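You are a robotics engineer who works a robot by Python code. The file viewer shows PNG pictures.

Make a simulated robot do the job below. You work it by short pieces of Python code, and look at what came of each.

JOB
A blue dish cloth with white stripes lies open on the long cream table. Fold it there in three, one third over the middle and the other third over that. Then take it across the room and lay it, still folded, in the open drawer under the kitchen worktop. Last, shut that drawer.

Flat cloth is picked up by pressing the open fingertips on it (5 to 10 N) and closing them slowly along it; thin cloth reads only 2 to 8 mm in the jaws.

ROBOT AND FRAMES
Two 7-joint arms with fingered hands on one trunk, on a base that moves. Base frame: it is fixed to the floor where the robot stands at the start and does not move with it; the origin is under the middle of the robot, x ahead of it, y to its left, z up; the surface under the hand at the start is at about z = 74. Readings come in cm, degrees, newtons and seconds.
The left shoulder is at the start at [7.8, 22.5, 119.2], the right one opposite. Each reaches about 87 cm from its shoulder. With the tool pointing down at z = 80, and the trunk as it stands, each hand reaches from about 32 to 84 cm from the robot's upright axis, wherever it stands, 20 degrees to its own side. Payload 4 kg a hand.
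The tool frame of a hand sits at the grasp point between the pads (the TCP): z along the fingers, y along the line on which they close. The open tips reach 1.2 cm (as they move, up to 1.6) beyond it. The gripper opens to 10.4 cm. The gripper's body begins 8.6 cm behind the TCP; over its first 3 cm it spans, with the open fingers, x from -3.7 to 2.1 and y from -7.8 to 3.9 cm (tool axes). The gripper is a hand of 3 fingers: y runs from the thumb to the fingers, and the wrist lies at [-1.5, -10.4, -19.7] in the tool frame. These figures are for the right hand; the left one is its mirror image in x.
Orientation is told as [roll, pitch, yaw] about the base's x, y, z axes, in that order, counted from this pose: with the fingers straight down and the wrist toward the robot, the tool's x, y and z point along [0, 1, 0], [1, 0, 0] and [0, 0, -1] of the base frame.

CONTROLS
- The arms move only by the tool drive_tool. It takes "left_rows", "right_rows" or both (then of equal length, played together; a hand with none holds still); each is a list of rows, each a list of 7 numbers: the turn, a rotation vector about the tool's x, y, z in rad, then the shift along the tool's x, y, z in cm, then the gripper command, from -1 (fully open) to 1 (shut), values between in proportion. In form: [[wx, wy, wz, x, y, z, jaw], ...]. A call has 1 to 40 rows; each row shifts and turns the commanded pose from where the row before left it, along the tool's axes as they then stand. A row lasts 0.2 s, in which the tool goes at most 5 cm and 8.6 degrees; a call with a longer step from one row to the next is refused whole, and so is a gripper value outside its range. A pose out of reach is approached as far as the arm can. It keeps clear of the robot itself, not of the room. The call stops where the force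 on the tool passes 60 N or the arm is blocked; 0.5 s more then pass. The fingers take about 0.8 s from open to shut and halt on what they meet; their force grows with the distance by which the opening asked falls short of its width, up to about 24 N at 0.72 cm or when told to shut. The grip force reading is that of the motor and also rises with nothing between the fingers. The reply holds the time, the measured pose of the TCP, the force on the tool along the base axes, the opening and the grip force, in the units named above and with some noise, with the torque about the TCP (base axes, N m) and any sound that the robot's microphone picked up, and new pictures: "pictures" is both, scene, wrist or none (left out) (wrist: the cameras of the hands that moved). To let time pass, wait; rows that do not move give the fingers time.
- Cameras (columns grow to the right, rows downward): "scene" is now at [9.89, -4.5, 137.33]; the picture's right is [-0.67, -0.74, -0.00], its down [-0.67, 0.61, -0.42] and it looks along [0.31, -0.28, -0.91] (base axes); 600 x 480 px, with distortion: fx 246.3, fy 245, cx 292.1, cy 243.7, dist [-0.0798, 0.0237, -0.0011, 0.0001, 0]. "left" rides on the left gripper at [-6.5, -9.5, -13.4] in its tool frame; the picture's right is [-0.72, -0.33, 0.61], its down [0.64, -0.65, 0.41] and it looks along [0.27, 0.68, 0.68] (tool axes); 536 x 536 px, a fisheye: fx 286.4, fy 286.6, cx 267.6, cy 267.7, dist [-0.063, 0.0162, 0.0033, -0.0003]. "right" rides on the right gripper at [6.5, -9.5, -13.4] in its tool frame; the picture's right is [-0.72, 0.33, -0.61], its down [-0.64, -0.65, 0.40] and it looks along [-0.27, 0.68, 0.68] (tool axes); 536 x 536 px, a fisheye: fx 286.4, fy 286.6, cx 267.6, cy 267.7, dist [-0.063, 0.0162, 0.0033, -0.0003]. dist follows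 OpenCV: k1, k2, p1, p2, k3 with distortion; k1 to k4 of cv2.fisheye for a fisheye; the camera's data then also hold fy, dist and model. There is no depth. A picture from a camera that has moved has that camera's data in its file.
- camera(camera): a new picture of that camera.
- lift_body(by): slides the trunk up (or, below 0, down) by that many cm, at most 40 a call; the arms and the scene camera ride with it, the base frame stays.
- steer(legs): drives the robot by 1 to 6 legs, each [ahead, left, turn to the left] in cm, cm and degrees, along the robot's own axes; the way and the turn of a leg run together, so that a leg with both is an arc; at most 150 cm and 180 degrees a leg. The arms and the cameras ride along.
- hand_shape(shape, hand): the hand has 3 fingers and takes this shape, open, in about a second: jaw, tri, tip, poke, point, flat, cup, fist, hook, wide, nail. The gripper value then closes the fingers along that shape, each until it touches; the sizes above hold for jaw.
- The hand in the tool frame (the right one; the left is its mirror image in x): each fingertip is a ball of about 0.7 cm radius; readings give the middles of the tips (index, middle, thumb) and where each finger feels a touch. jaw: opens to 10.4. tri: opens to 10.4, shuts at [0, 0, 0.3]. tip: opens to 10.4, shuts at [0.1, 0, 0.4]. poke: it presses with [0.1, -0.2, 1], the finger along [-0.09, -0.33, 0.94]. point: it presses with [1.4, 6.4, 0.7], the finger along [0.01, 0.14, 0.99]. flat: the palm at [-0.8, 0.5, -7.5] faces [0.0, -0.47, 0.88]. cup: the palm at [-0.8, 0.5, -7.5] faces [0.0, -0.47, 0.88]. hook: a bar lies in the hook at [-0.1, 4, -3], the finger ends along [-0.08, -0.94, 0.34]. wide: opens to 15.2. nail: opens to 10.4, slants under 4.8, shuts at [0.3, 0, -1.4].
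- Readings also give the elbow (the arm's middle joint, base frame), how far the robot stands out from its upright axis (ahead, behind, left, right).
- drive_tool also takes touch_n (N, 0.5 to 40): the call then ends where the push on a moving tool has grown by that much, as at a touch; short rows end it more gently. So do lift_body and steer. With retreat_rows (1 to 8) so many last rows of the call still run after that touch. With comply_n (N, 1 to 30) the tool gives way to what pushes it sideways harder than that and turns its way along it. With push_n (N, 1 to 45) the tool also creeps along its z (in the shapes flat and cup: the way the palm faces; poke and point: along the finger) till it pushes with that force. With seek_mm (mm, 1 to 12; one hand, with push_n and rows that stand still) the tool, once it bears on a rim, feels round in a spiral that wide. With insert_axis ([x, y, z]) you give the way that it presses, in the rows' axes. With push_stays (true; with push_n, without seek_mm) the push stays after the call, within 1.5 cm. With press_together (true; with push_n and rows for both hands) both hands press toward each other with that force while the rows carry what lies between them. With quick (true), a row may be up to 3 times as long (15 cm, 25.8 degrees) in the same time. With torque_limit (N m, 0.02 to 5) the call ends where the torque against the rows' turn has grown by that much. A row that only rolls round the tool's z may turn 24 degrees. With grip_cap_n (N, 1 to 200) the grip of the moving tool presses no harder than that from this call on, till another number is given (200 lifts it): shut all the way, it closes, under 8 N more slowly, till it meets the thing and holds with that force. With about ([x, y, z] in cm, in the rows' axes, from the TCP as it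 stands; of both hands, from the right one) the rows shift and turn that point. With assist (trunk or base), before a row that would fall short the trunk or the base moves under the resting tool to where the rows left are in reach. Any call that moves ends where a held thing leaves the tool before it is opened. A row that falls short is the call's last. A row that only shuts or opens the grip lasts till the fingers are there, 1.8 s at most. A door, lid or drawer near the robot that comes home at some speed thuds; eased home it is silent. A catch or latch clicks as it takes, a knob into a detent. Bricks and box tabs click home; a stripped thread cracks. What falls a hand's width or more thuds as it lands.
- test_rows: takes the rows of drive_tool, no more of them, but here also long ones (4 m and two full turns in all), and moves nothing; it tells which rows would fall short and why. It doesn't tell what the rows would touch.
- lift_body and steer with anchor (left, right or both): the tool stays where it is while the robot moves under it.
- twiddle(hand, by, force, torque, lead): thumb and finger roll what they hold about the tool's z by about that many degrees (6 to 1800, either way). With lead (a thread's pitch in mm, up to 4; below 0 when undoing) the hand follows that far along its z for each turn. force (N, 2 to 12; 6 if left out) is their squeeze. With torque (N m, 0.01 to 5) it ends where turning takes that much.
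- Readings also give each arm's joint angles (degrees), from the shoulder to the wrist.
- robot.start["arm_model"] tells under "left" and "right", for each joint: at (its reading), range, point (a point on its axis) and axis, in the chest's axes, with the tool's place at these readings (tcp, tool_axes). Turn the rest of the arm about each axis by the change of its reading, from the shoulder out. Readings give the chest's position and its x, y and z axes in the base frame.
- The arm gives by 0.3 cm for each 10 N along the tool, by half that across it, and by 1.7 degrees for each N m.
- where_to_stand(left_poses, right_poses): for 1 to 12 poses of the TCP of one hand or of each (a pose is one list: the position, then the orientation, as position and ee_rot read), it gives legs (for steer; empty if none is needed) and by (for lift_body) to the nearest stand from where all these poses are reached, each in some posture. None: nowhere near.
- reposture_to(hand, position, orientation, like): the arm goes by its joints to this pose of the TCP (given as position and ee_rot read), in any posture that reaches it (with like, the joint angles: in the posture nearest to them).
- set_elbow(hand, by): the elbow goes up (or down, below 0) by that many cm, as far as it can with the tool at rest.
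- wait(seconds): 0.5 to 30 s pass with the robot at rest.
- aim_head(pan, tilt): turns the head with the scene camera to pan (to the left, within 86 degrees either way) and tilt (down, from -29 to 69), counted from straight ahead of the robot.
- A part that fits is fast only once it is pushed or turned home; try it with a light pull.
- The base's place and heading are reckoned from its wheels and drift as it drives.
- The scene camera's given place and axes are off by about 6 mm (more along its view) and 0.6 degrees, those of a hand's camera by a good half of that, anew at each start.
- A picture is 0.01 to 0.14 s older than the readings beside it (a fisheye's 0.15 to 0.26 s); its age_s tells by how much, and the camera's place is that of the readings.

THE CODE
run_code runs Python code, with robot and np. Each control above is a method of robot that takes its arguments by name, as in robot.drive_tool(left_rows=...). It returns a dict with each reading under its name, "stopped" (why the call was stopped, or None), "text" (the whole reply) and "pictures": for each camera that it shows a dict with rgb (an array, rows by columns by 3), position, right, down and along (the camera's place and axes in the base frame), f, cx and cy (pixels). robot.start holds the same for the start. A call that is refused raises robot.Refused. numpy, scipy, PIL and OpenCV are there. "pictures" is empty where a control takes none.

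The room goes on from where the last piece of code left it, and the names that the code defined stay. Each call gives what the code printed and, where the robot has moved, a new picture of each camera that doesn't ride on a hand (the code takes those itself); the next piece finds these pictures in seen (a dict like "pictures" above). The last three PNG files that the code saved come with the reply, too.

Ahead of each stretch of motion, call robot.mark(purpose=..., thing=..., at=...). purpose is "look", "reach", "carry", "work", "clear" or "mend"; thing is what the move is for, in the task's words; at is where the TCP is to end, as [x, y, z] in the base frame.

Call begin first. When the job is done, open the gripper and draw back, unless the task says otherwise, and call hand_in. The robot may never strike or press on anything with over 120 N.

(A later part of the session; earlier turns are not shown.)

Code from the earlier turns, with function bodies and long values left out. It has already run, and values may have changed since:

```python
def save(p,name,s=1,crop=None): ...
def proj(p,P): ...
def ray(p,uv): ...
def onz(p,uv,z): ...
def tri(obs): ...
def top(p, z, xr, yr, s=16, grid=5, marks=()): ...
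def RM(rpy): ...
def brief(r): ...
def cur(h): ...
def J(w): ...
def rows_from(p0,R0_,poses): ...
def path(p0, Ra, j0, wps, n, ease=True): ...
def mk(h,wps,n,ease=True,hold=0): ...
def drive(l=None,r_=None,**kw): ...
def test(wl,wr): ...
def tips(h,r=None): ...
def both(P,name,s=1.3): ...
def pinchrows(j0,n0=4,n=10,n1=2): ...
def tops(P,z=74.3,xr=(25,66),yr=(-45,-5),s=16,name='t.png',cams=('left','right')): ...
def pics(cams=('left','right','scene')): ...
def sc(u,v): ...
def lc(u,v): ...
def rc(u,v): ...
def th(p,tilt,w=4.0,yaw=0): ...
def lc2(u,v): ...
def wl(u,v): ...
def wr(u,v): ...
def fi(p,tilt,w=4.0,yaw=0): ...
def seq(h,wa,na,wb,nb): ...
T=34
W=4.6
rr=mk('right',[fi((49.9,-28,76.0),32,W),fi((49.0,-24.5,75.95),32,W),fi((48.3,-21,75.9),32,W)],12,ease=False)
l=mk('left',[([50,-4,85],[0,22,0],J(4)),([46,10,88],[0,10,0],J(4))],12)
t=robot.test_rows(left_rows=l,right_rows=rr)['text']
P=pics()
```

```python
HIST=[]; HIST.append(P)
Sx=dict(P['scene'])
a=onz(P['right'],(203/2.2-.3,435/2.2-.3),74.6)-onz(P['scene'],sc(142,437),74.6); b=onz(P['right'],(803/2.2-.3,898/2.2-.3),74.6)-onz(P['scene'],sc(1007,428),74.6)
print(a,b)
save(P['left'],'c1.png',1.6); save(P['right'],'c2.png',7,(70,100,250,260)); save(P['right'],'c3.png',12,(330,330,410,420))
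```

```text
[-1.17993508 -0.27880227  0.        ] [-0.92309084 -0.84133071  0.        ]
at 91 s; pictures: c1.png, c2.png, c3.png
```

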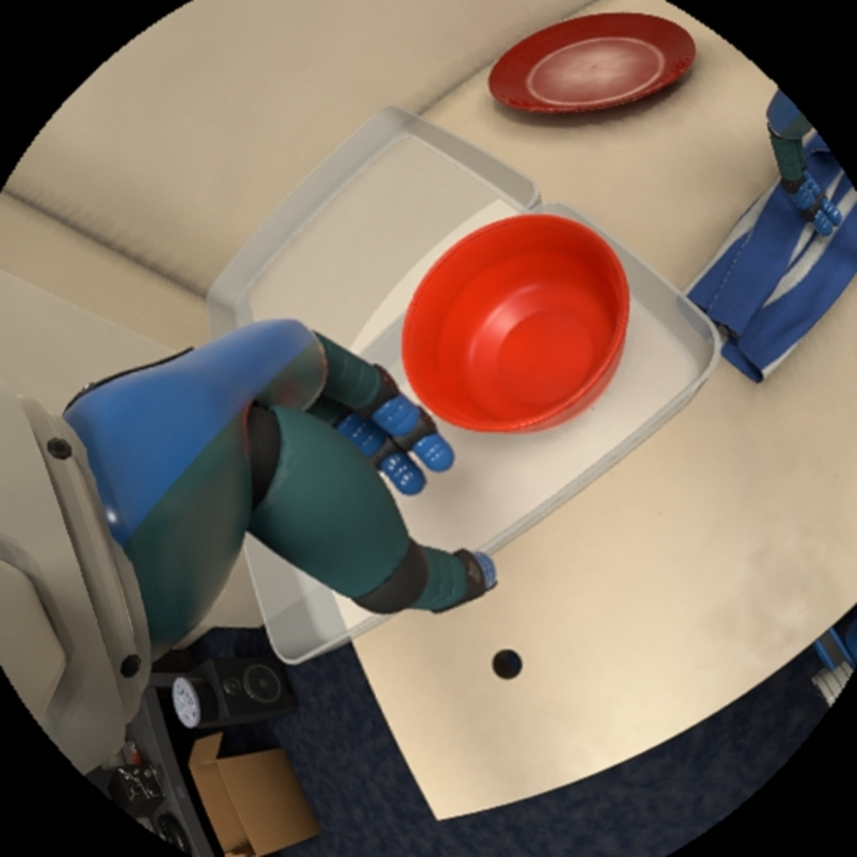

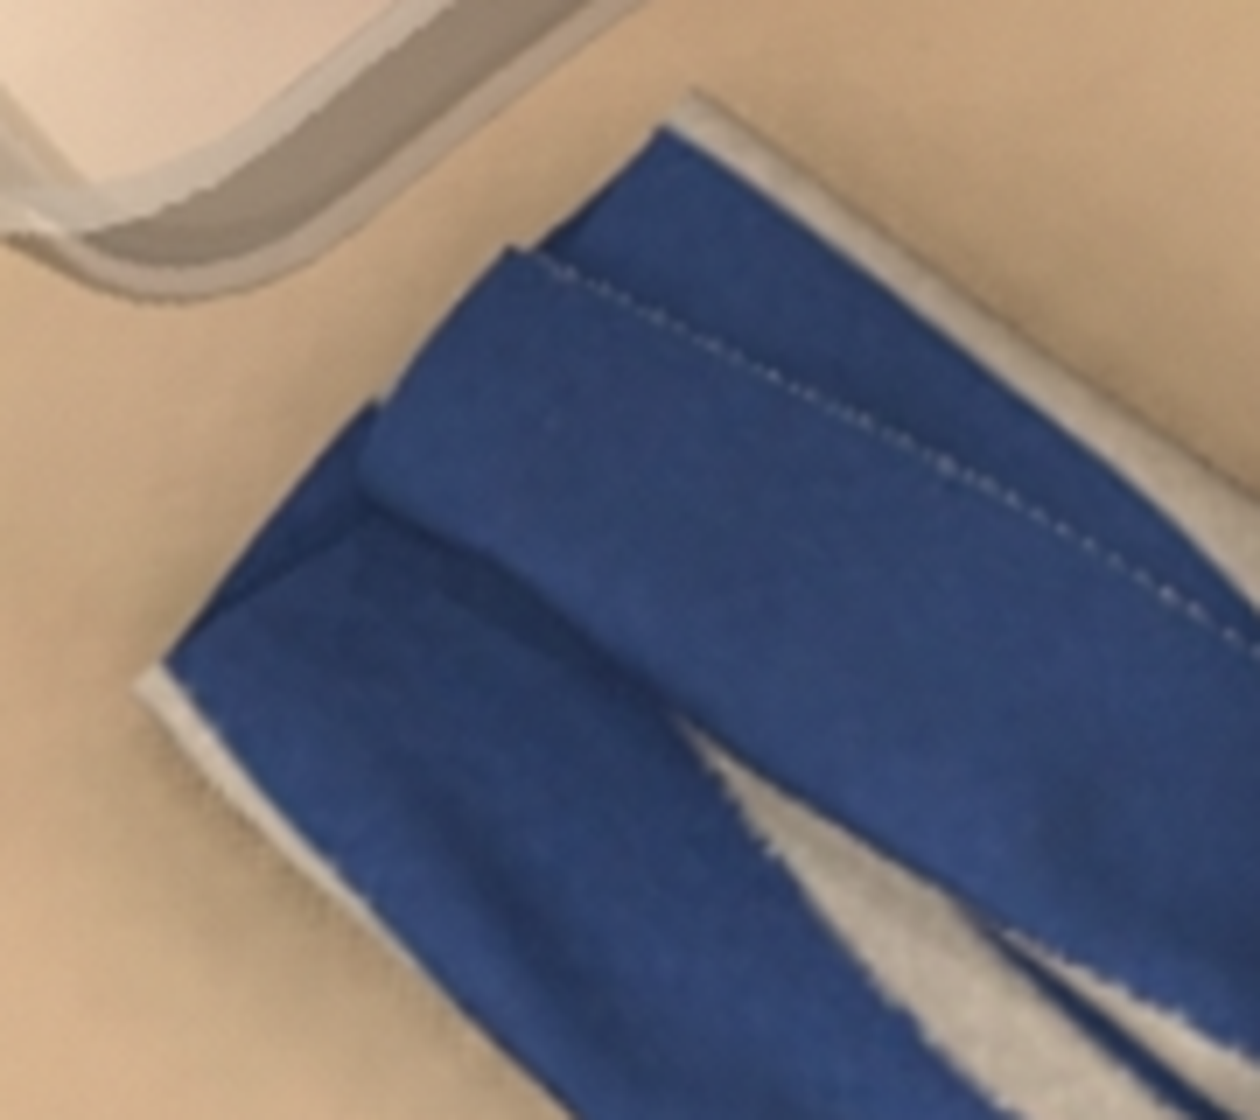

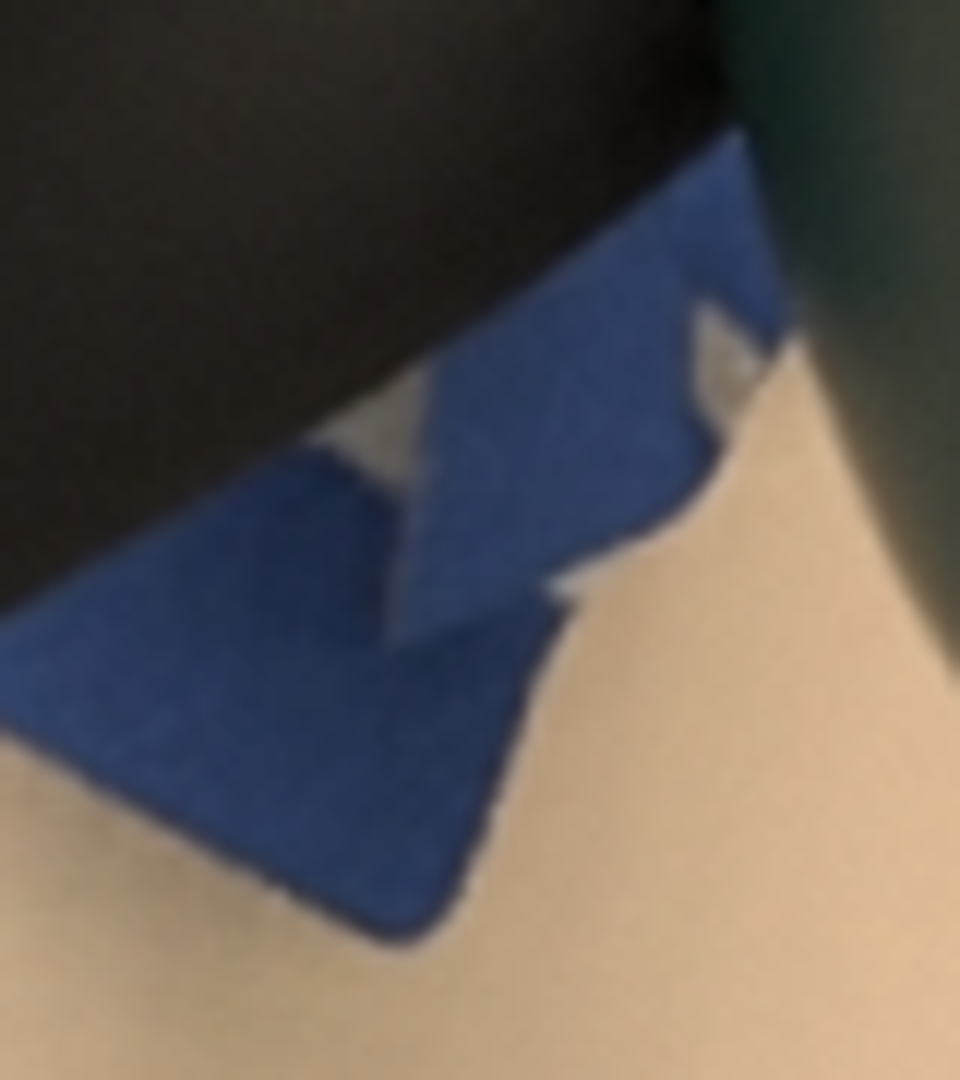

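```python
Sx['position']=P['scene']['position']+np.array([-1.0,-0.7,0])
print('dog-ear corner',tri([(P['right'],(362.0,383.7)),(Sx,sc(918,366))]))
print('near fold R',tri([(P['right'],(330+405/12-.5,330+945/12-.5)),(Sx,sc(1007,428))]))
save(P['left'],'c1.png',9,(420,80,536,250))
```

```text
dog-ear corner (array([ 47.15746363, -33.99107937,  75.39943945]), [0.15, 0.15])
near fold R (array([ 45.24578866, -37.06724712,  74.60951594]), [0.02, 0.02])
at 91 s; pictures: c1.png
```

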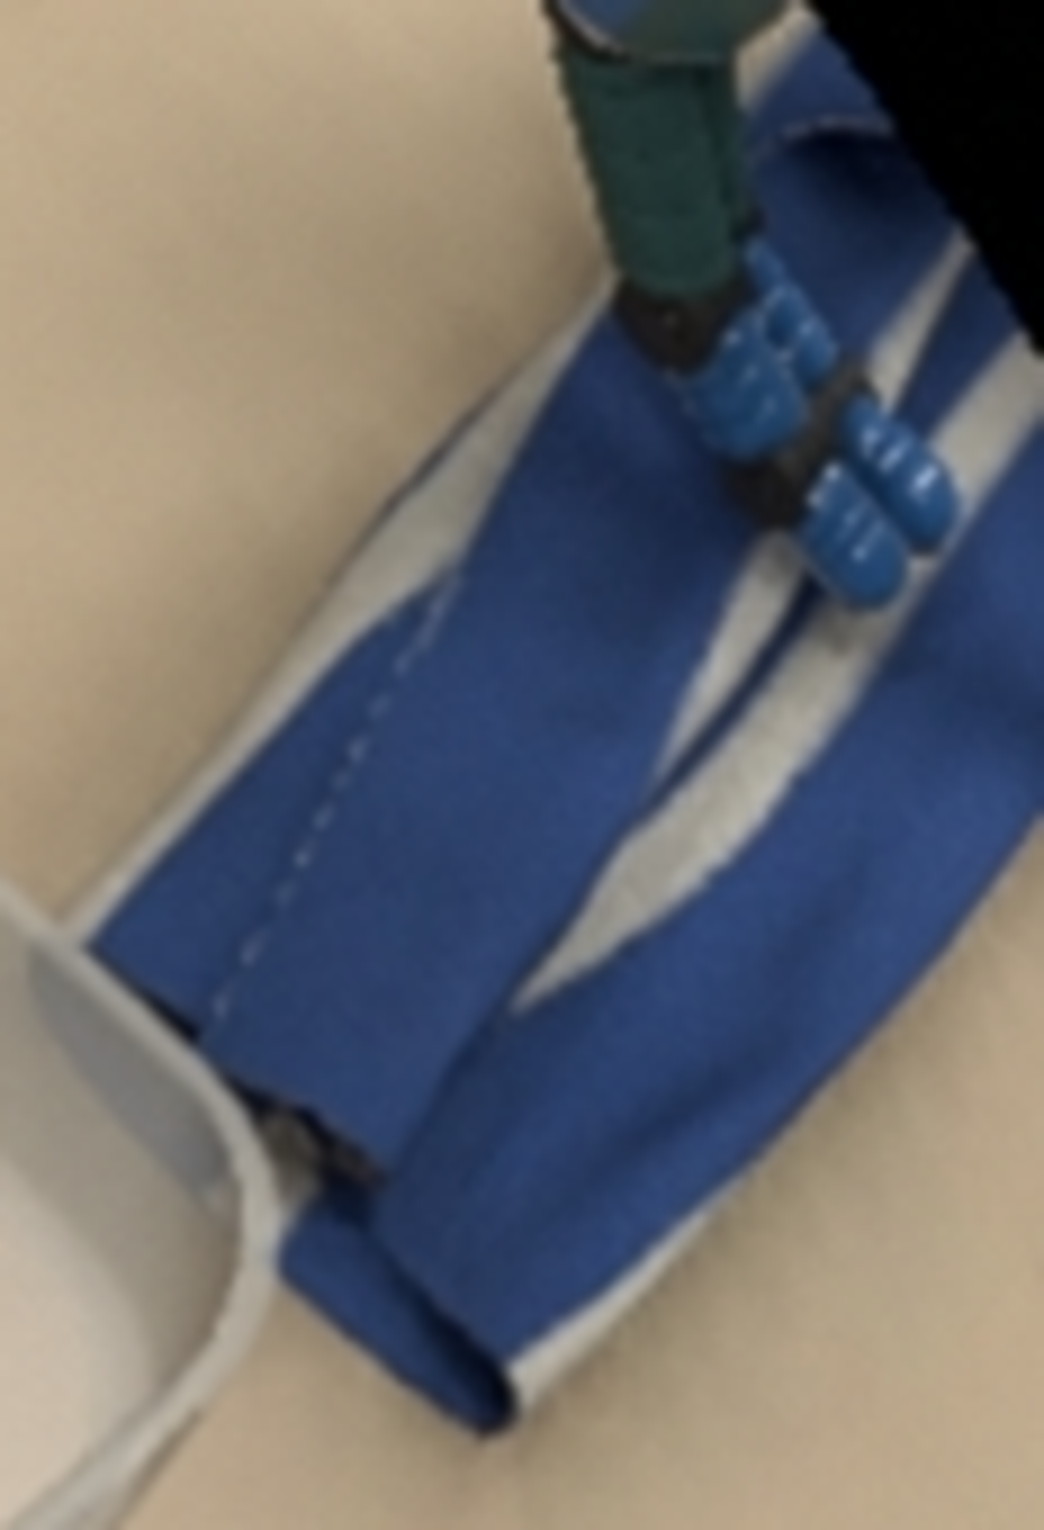

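```python
def l9(u,v): return (420+u/9-.5,80+v/9-.5)
def r7(u,v): return (70+u/7-.5,100+v/7-.5)
for n,a,b in (('hem corner',(200,1050),(512,247)),('roll end',(385,1172),(360,480)),('far fold stripe',(88,945),(662,127)),('near fold stripe',(505,1368),(162,662)),('bottom side edge',(280,1262),(374,402)),('stripe tip',(515,1012),(675,712)),('stripe/hem cross',(450,570),(1290,680))):
    print(n,tri([(P['left'],l9(*a)),(P['right'],r7(*b))]))
print('index',tri([(P['left'],l9(868,565)),(P['right'],(588/2.2-.3,625/2.2-.3))]))
```

```text
hem corner (array([49.79166504, -7.24099364, 76.75327359]), [0.09, 0.09])
roll end (array([47.27049607, -7.8218791 , 76.50725896]), [0.08, 0.08])
far fold stripe (array([51.70019662, -7.31757916, 76.73884171]), [0.08, 0.08])
near fold stripe (array([44.82818618, -7.35714395, 75.9723717 ]), [0.07, 0.07])
bottom side edge (array([48.07779598, -6.67837068, 74.80086642]), [0.2, 0.2])
stripe tip (array([ 47.93318207, -11.47673517,  74.93996931]), [0.07, 0.07])
stripe/hem cross (array([ 52.1090912 , -15.77857404,  76.02844197]), [0.0, 0.0])
index (array([ 47.96199057, -20.29751291,  76.32056785]), [0.18, 0.18])
at 91 s; pictures: none, as the robot has not moved
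```

```python
def fi(p,tilt,w=4.0,yaw=0,roll=0): return (np.array(p,float)-RM([roll,tilt,yaw])@np.array([0,w/2+0.72,0.4]),[roll,tilt,yaw],J(w))
print('roll +6 moves the hand top to y',(RM([6,32,0])@np.array([0,0,-10.])).round(2))
robot.mark(purpose="mend",thing="blue dish cloth: turn the hem over from behind its edge",at=[46.5,-10,77.3])
W=4.0;T=32
l=seq('left',[fi((49,-6,85),24,W,0,-3),fi((51.9,-9.8,78.3),T,W,0,-5)],10,[fi((51.9,-9.8,75.6),T,W,0,-5),fi((50.6,-9.8,75.5),T,W,0,-5),fi((48.3,-9.8,75.5),T,W,0,-5)],14)
rr=seq('right',[fi((48.6,-22.5,78.3),T,W,0,2),fi((54,-26.5,79),T,W,0,5),fi((55.8,-26.8,77),T,W,0,5)],10,[fi((55.2,-26.8,76.1),T,W,0,5),fi((53.5,-26.8,76.05),T,W,0,5),fi((52.3,-26.8,75.7),T,W,0,5),fi((50.6,-26.8,75.55),T,W,0,5)],14)
t=robot.test_rows(left_rows=l,right_rows=rr)['text']; print(t)
```

```text
roll +6 moves the hand top to y [ 5.27 -1.05  8.43]
every row is in reach
left fingertips at the last pose, as now bent (base frame): [[48.2, -10.4, 75.5], [48.1, -8.7, 75.4], [43.5, -9.7, 78.4]]
right fingertips at the last pose, as now bent (base frame): [[51.0, -26.2, 75.3], [50.9, -27.9, 75.2], [45.9, -26.8, 78.6]]
at 91 s; pictures: scene
```

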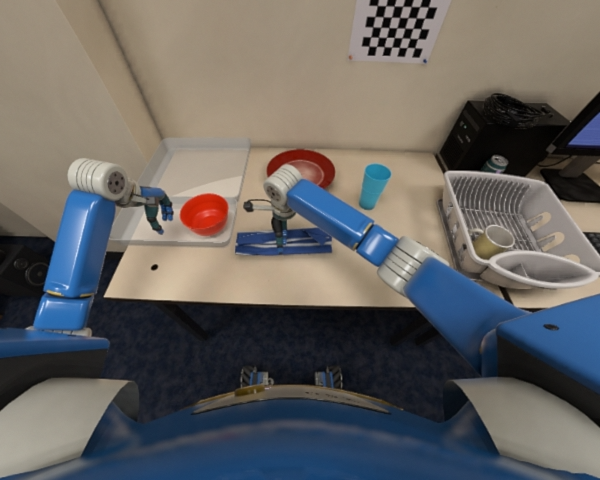

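```python
r=drive(l,rr); print(tips('left').round(1),tips('right').round(1))
P=pics(); HIST.append(P); both(P,'w.png',1.5); save(np.hstack([P['left']['rgb'][60:420,220:536],P['right']['rgb'][60:420,0:316]]),'c2.png',2.6); save(P['scene'],'c3.png',9,(220,205,345,275))
```

```text
stopped: None t 96.7
left [46.11, -9.77, 77.28] [-5.0, 31.8, 0.1] F [0.0, -0.2, 0.7] open 3.93 grip 0.0 q [28.8, 16.7, -16.7, 84.6, 26.6, -99.5, 27.1] elb [18.07, 4.96, 93.29]
right [48.63, -26.92, 77.2] [5.4, 31.9, 0.2] F [0.1, -0.6, 0.3] open 4.08 grip 0.0 q [45.3, 16.1, -40.1, 70.5, 40.7, -88.5, 45.0] elb [24.88, -50.29, 98.67]
base [-8.35, -24.5, -0.2] chest [-7.63, -24.25, 118.88] out [64.8, 33.8, 36.4, 34.0]
left_fingertips: [[-0.59, 2.73, 0.42], [1.03, 2.74, 0.39], [0.05, -2.86, 0.24]]
right_fingertips: [[0.64, 2.7, 0.39], [-1.16, 2.76, 0.43], [0.05, -2.87, 0.34]]
left joints allow a turn about the tool's z of: [90.0, -100.0]
right joints allow a turn about the tool's z of: [60.0, -80.0]
[[ 48.2 -10.4  75.5]
 [ 48.2  -8.8  75.4]
 [ 43.6  -9.7  78.6]] [[ 50.7 -26.2  75.5]
 [ 50.7 -28.   75.3]
 [ 46.  -26.8  78.4]]
at 97 s; pictures: scene, w.png, c2.png, c3.png
```

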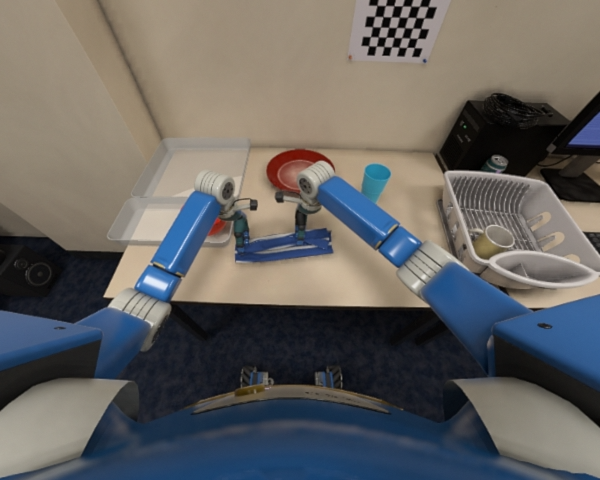

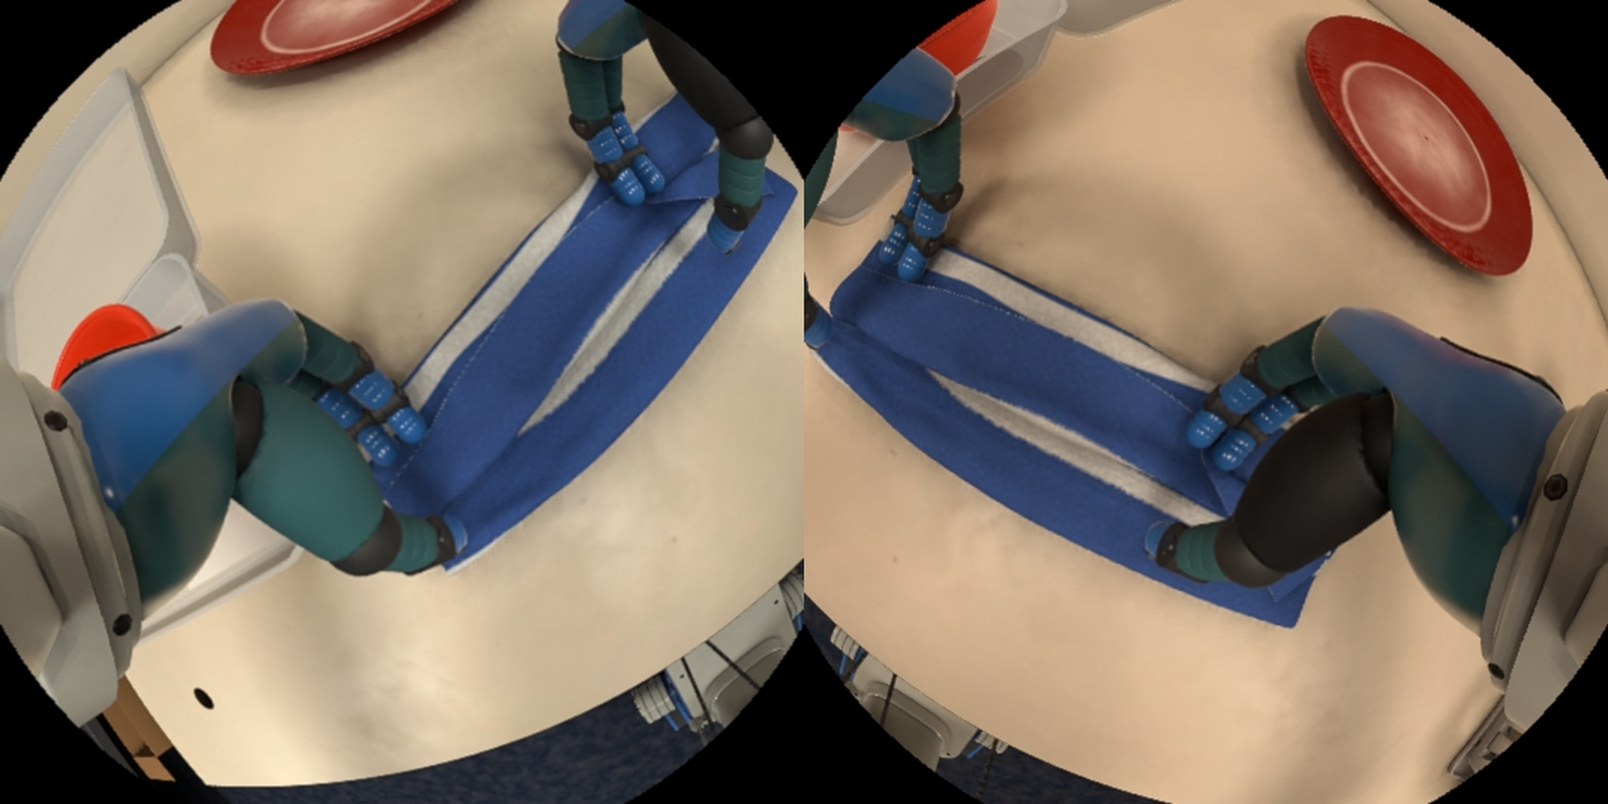

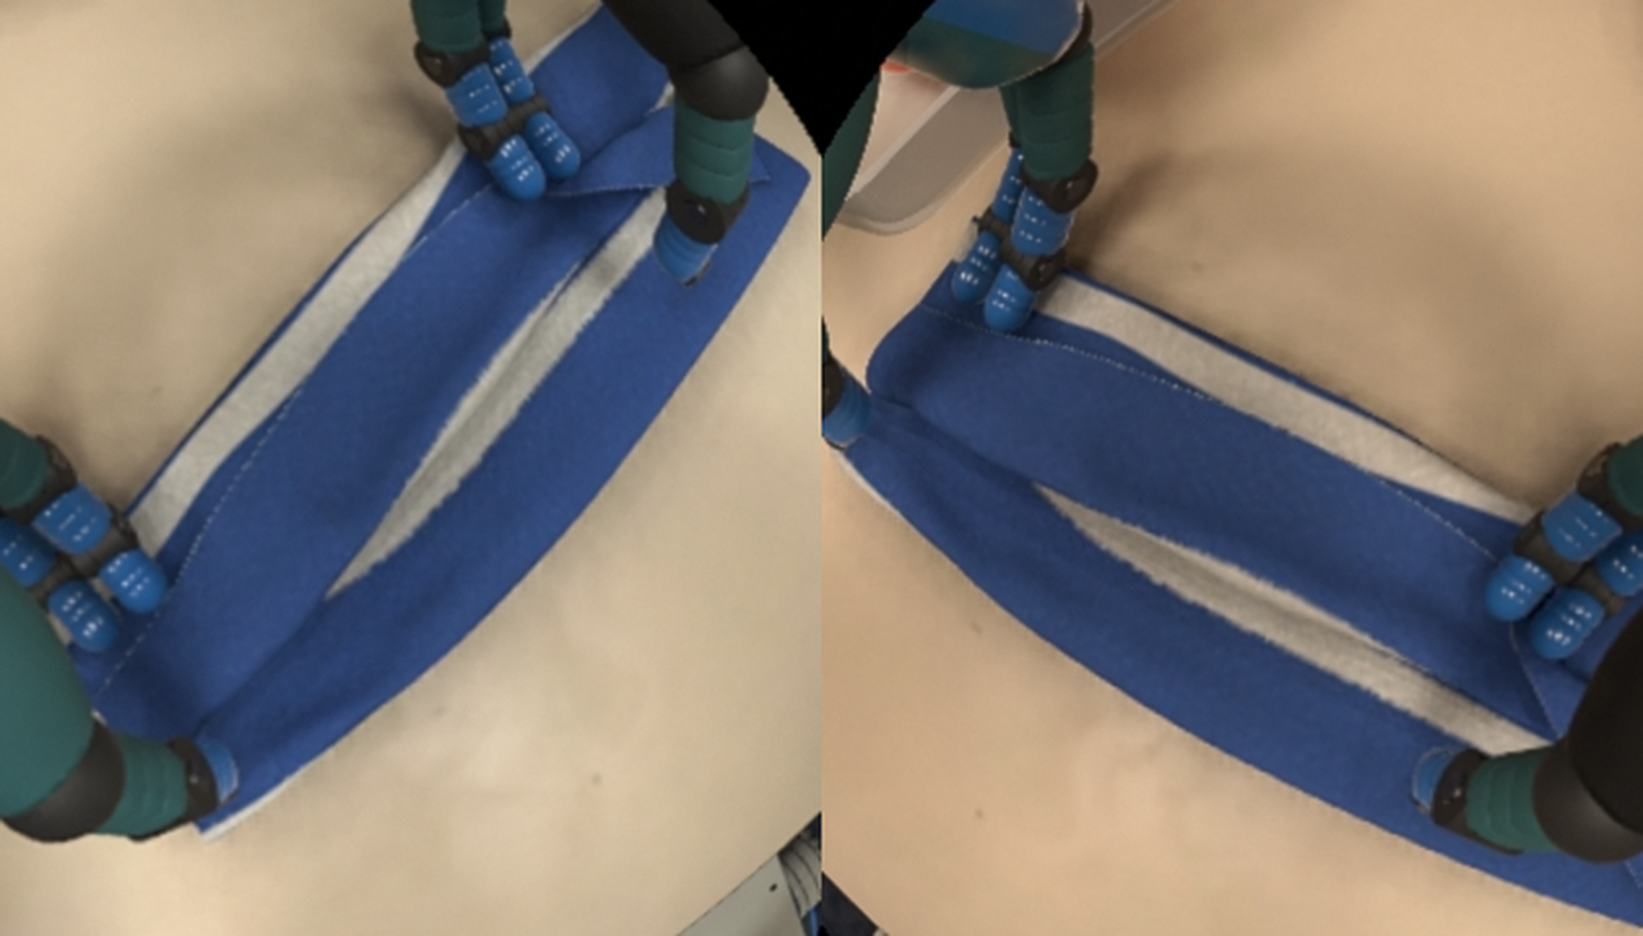

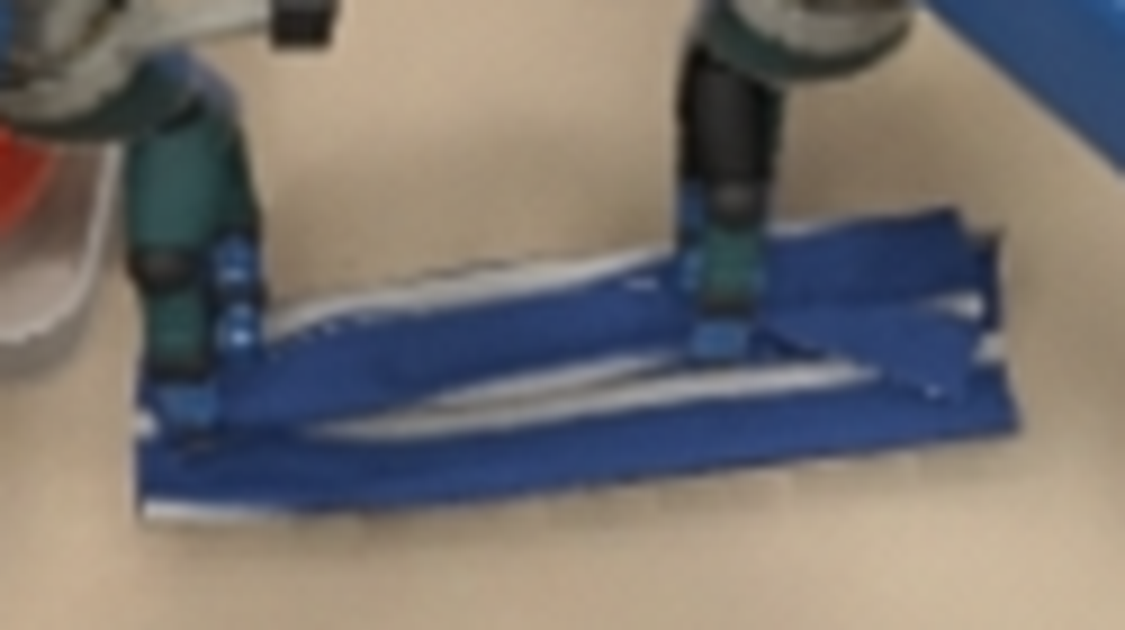

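```python
def tv(P,z=75.3,xr=(38,58),yr=(-40,-4),s=28,cams=('left','right'),name='t.png'):
    m=list(tips('left'))+list(tips('right'))
    save(np.vstack([top(P[c],z,xr,yr,s=s,grid=2,marks=m) for c in cams]),name)
tv(P)
```

```text
at 97 s; pictures: t.png
```

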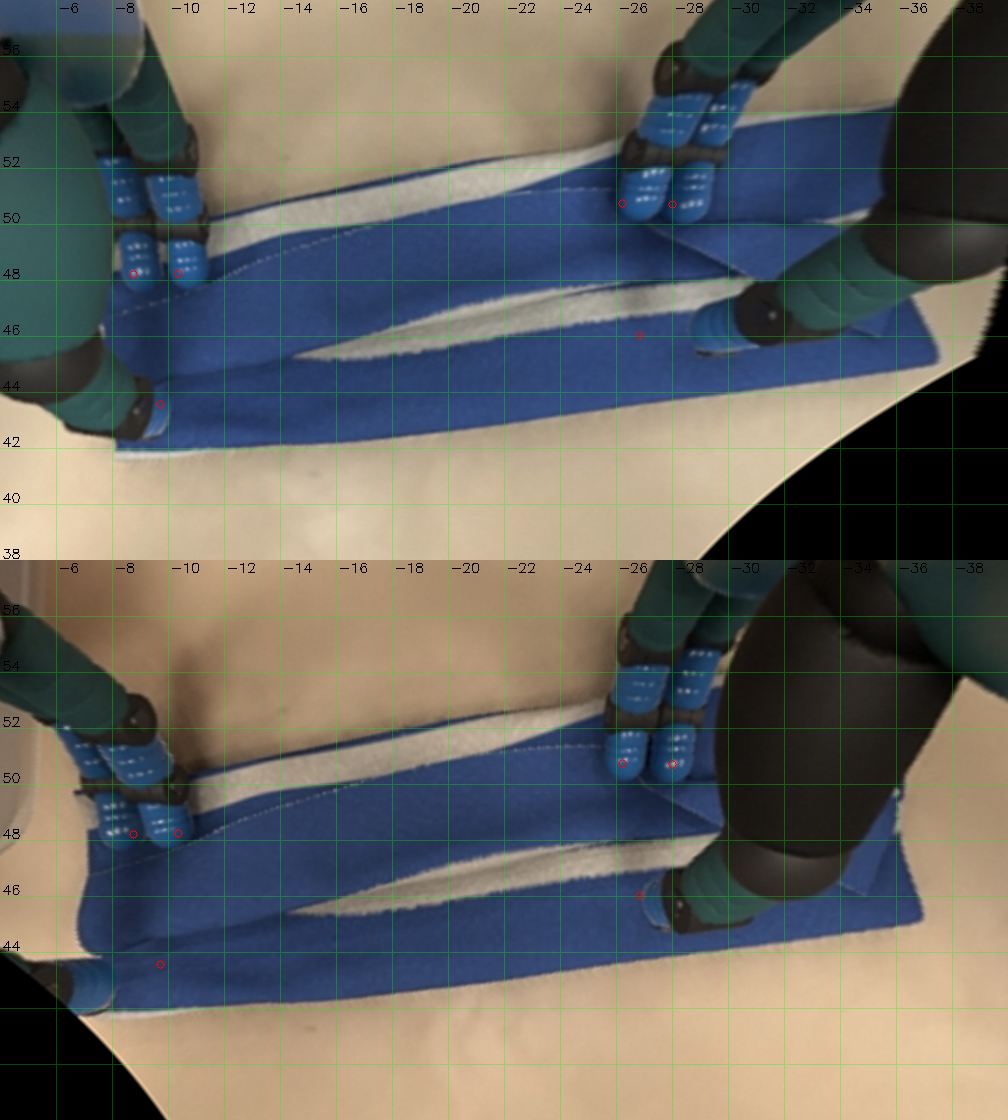

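```python
robot.mark(purpose="mend",thing="blue dish cloth: pin the far fold, thumbs on the hem",at=[47.3,-9.8,75.8])
W=0.6
l=seq('left',[fi((48.35,-9.8,75.5),32,1.0,0,-6)],8,[fi((48.35,-9.8,75.4),15,W,0,-6),fi((48.35,-9.8,75.35),3,W,0,-6)],7)
rr=seq('right',[fi((51.2,-26.6,77.2),28,3,2,6),fi((52.3,-25.2,77.2),15,W,8,6)],8,[fi((52.3,-25.2,76.2),8,W,8,6),fi((52.3,-25.2,75.35),3,W,8,6)],7)
t=robot.test_rows(left_rows=l,right_rows=rr)['text']; print(t)
if t.startswith('every'):
    r=drive(l,rr); print(tips('left').round(2),tips('right').round(2))
    P=pics(); HIST.append(P); save(np.hstack([P['left']['rgb'][60:420,220:536],P['right']['rgb'][60:420,0:316]]),'c2.png',2.6); save(P['scene'],'c3.png',9,(220,205,345,295))
```

```text
every row is in reach
left fingertips at the last pose, as now bent (base frame): [[50.0, -10.4, 75.3], [50.0, -8.7, 75.1], [44.5, -9.7, 75.6]]
right fingertips at the last pose, as now bent (base frame): [[53.9, -24.3, 75.3], [54.1, -26.0, 75.1], [48.5, -25.7, 75.6]]
stopped: None t 100.2
left [47.12, -9.74, 75.82] [-6.1, 3.1, -0.1] F [-0.4, 0.4, 0.3] open 0.45 grip 1.3 q [12.4, 19.0, -19.9, 102.3, 12.1, -73.4, 29.5] elb [9.08, 7.33, 89.6]
right [51.31, -25.34, 75.75] [5.6, 3.0, 8.1] F [-0.3, 0.1, -0.2] open 0.47 grip 0.0 q [36.1, 21.1, -47.0, 86.1, 19.6, -66.6, 49.1] elb [21.0, -53.96, 95.59]
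base [-8.34, -24.5, -0.2] chest [-7.75, -24.19, 118.78] out [64.7, 33.9, 38.7, 37.4]
left_fingertips: [[-0.63, 0.65, 0.22], [1.16, 0.81, 0.3], [0.03, -0.67, 0.14]]
right_fingertips: [[0.64, 0.97, 0.4], [-1.04, 1.0, 0.53], [-0.02, -1.05, 0.33]]
left joints allow a turn about the tool's z of: [200.0, -100.0]
right joints allow a turn about the tool's z of: [100.0, -110.0]
[[ 47.76 -10.39  75.63]
 [ 47.91  -8.62  75.36]
 [ 46.44  -9.72  75.71]] [[ 52.16 -24.54  75.36]
 [ 52.4  -26.18  75.07]
 [ 50.25 -25.48  75.48]]
at 100 s; pictures: scene, c2.png, c3.png
```

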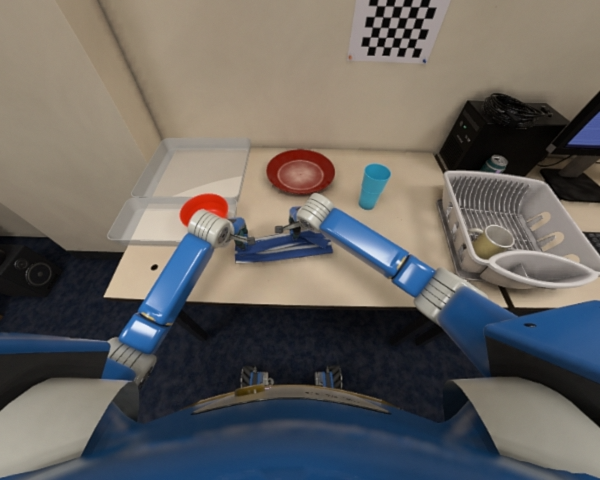

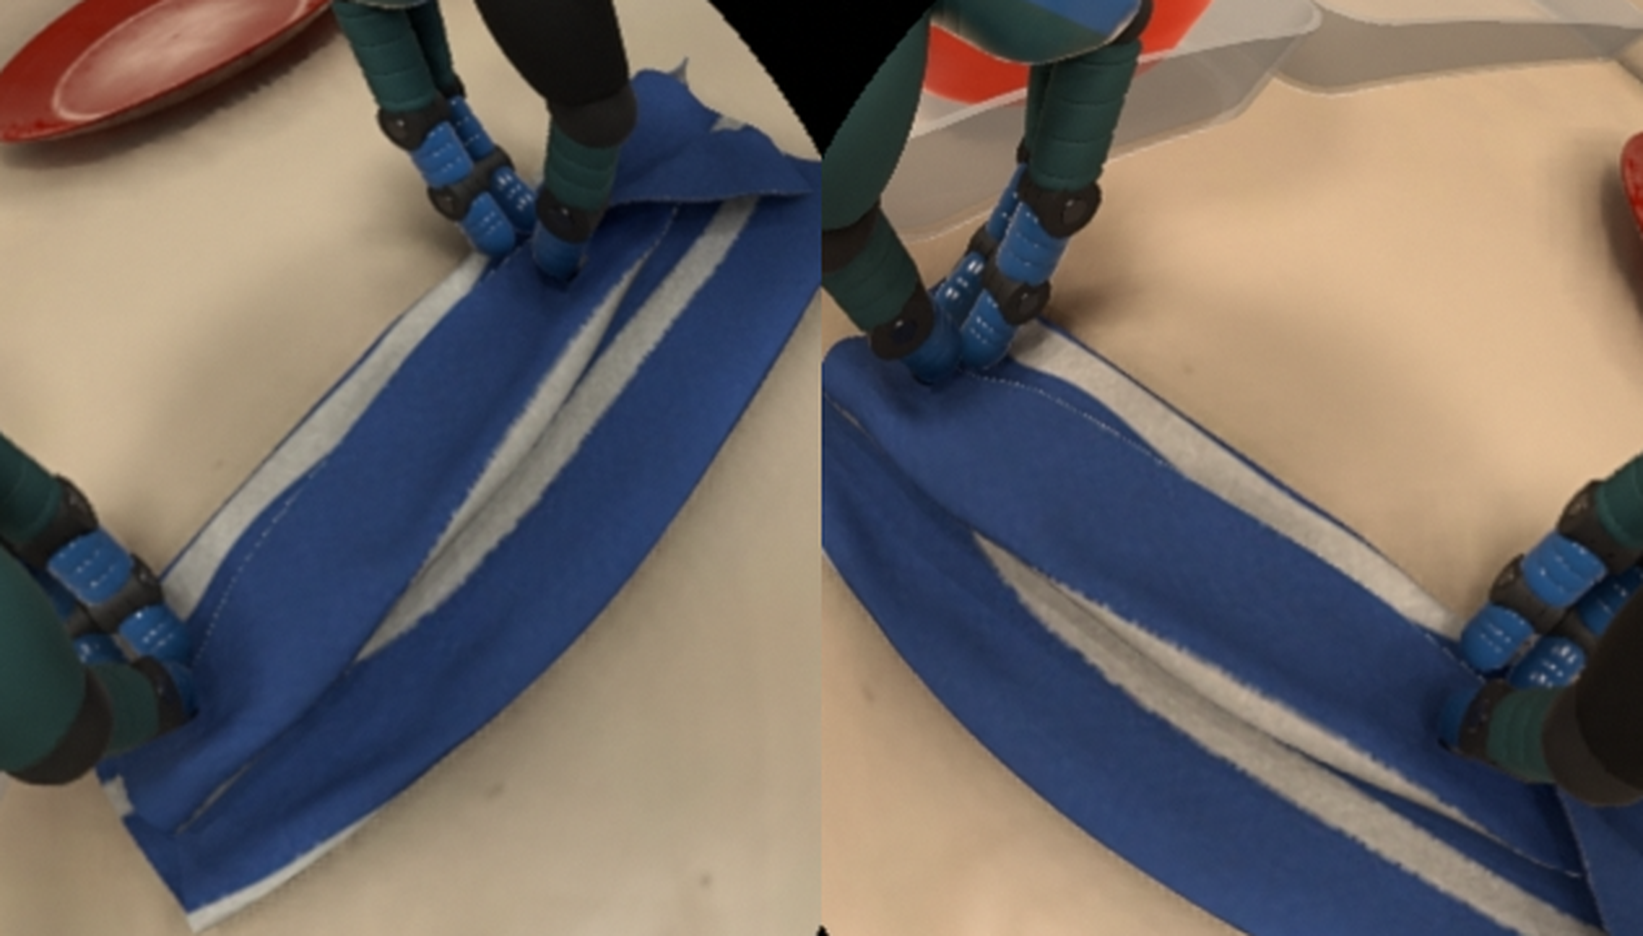

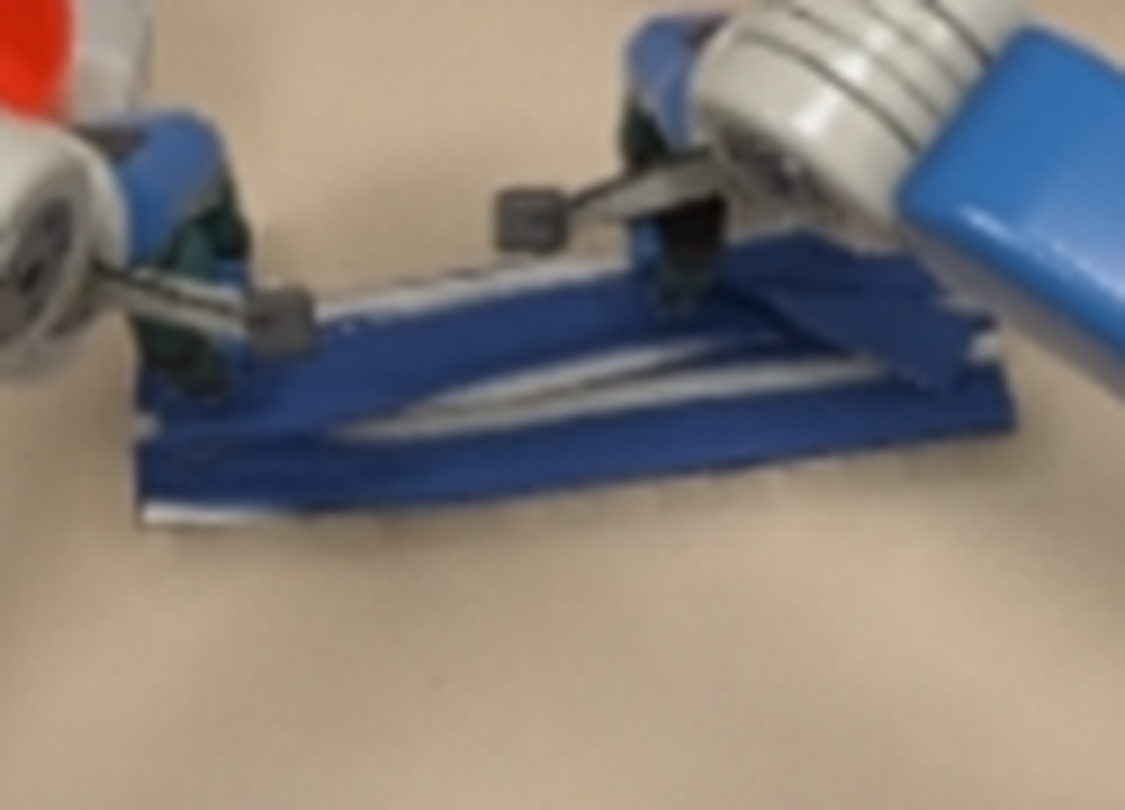

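```python
robot.mark(purpose="mend",thing="blue dish cloth: rub the hem forward with the thumbs",at=[44.3,-9.8,75.5])
def spread(h,p,ws,tilts,yaw,roll,pre=0):
    p0,Ra=cur(h); ps=[]
    for w,t in zip(ws,tilts):
        a=fi(p,t,w,yaw,roll); ps.append((a[0],RM(a[1]),a[2]))
    return rows_from(p0,Ra,ps)
ws=[0.6,0.6]+list(np.linspace(1.0,3.8,8)); ts=[2,2]+list(np.linspace(2,0.5,8))
l=spread('left',(48.1,-9.8,75.05),ws,ts,0,-6); rr=spread('right',(52.3,-25.2,75.15),ws,ts,8,6)
r=drive(l,rr); print(tips('left').round(2),tips('right').round(2))
P=pics(); HIST.append(P); save(np.hstack([P['left']['rgb'][60:440,200:536],P['right']['rgb'][60:440,0:336]]),'c2.png',2.4); save(P['scene'],'c3.png',9,(220,205,345,295))
```

```text
stopped: None t 103.4
left [45.66, -9.78, 75.42] [-5.7, 0.6, 0.0] F [-0.1, -0.7, 0.4] open 2.83 grip 1.1 q [8.4, 19.4, -20.7, 106.1, 9.2, -71.0, 30.3] elb [6.65, 7.78, 89.24]
right [49.79, -25.66, 75.49] [6.1, 0.7, 8.1] F [0.1, -1.1, 0.7] open 3.82 grip 0.0 q [32.6, 22.7, -47.3, 91.0, 16.2, -65.9, 51.0] elb [18.94, -55.46, 94.71]
base [-8.35, -24.51, -0.2] chest [-7.75, -24.2, 118.78] out [64.3, 33.9, 39.0, 38.6]
left_fingertips: [[-0.59, 1.81, 0.37], [1.11, 2.25, 0.39], [-0.03, -1.74, 0.16]]
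right_fingertips: [[0.57, 2.53, 0.32], [-1.14, 2.52, 0.36], [-0.02, -2.62, 0.28]]
left joints allow a turn about the tool's z of: [210.0, -70.0]
right joints allow a turn about the tool's z of: [120.0, -120.0]
[[ 47.47 -10.4   75.09]
 [ 47.9   -8.71  74.9 ]
 [ 43.92  -9.83  75.28]] [[ 52.21 -24.71  75.2 ]
 [ 52.43 -26.39  74.98]
 [ 47.19 -26.02  75.24]]
at 103 s; pictures: scene, c2.png, c3.png
```

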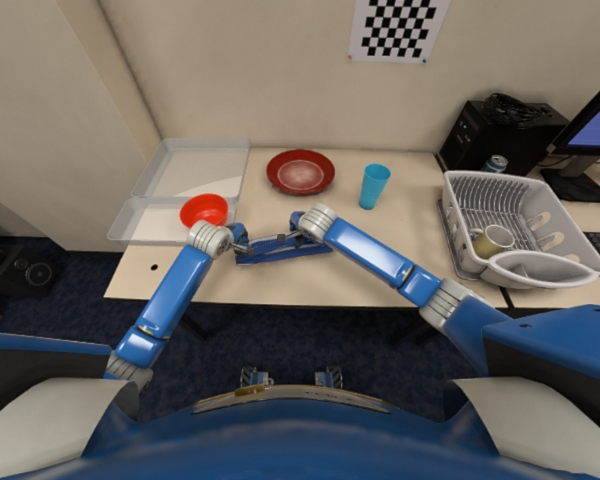

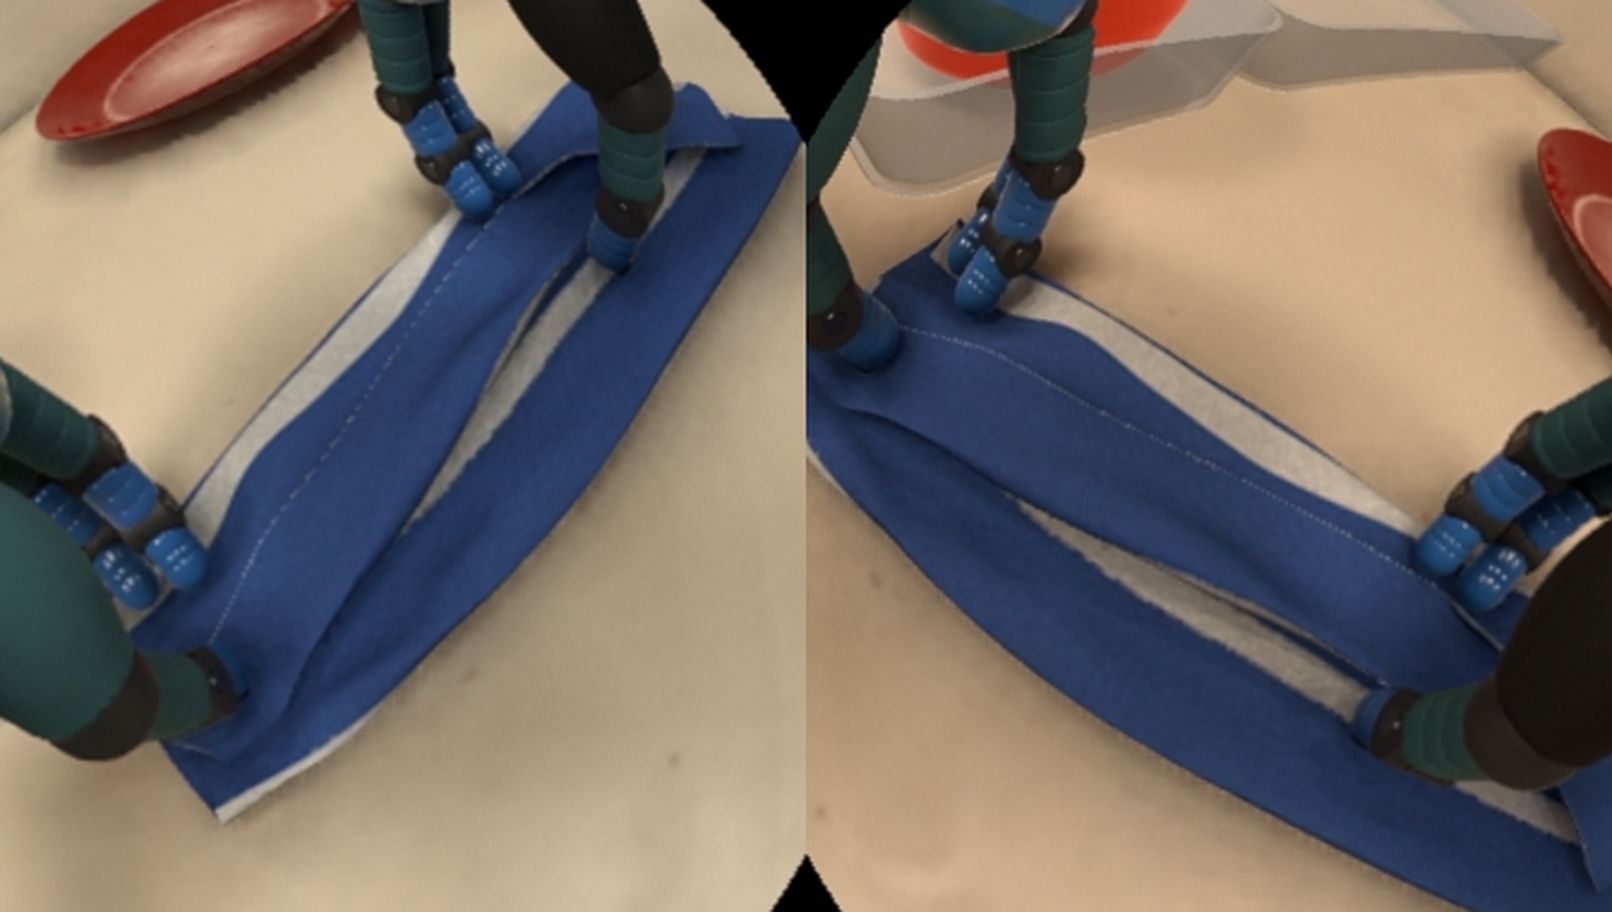

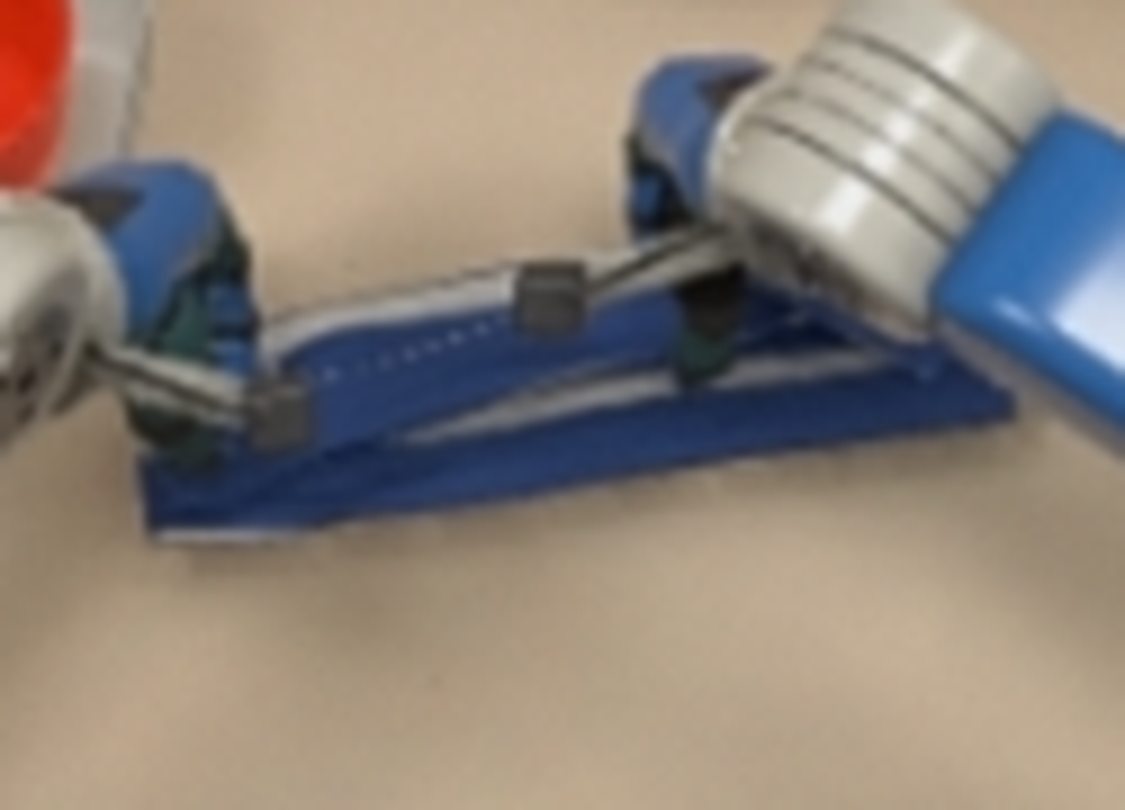

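```python
def fs(p,tilt,w,yaw,roll):
    a=fi(p,tilt,w,yaw,roll); return (a[0],RM(a[1]),a[2])
p0,Ra=cur('right')
ps=[fs((52.3,-25.2,75.4),6,3.8,8,6),fs((52.3,-25.2,75.6),12,3.4,8,6),fs((52.3,-25.1,75.7),16,2.4,8,6),fs((52.3,-25.0,75.7),17,1.4,8,6),fs((52.3,-25.0,75.7),16,0.7,8,6),fs((52.3,-25.0,75.6),10,0.7,8,6),fs((52.3,-25.0,75.35),3,0.7,8,6),fs((52.3,-25.0,75.05),-3,0.7,8,5),fs((52.3,-25.0,75.05),-3,0.7,8,5),fs((52.3,-25.0,75.05),-3,0.7,8,5)]
r=drive(None,rows_from(p0,Ra,ps)); print(tips('left').round(2),tips('right').round(2))
P=pics(); HIST.append(P); save(np.hstack([P['left']['rgb'][60:440,200:536],P['right']['rgb'][60:440,0:336]]),'c2.png',2.4); tv(P,75.0)
```

```text
stopped: None t 105.9
left [45.65, -9.78, 75.44] [-5.7, 0.6, 0.0] F [-0.5, 0.7, 1.0] open 2.88 grip 0.6 q [8.5, 19.4, -20.7, 106.1, 9.3, -71.0, 30.3] elb [6.69, 7.4, 89.09]
right [51.07, -25.1, 75.51] [5.0, -3.1, 7.8] F [-0.5, -0.1, 1.5] open 0.64 grip 0.0 q [33.4, 21.8, -48.8, 89.2, 11.7, -63.2, 53.2] elb [19.32, -54.51, 94.77]
base [-8.35, -24.5, -0.2] chest [-7.79, -24.21, 118.77] out [64.2, 33.9, 39.0, 37.9]
left_mean force: [0.44, 0.04, 0.65]
left_fingertips: [[-0.59, 1.85, 0.37], [1.13, 2.21, 0.26], [0.05, -2.03, 0.14]]
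right_mean force: [-0.41, -0.06, 1.68]
right_fingertips: [[0.6, 1.07, 0.41], [-1.08, 1.0, 0.46], [0.05, -1.12, 0.32]]
right joints allow a turn about the tool's z of: [120.0, -120.0]
[[ 47.5  -10.4   75.11]
 [ 47.86  -8.68  75.05]
 [ 43.62  -9.74  75.32]] [[ 52.06 -24.32  75.21]
 [ 52.23 -25.99  75.01]
 [ 49.97 -25.17  75.14]]
at 106 s; pictures: scene, c2.png, t.png
```

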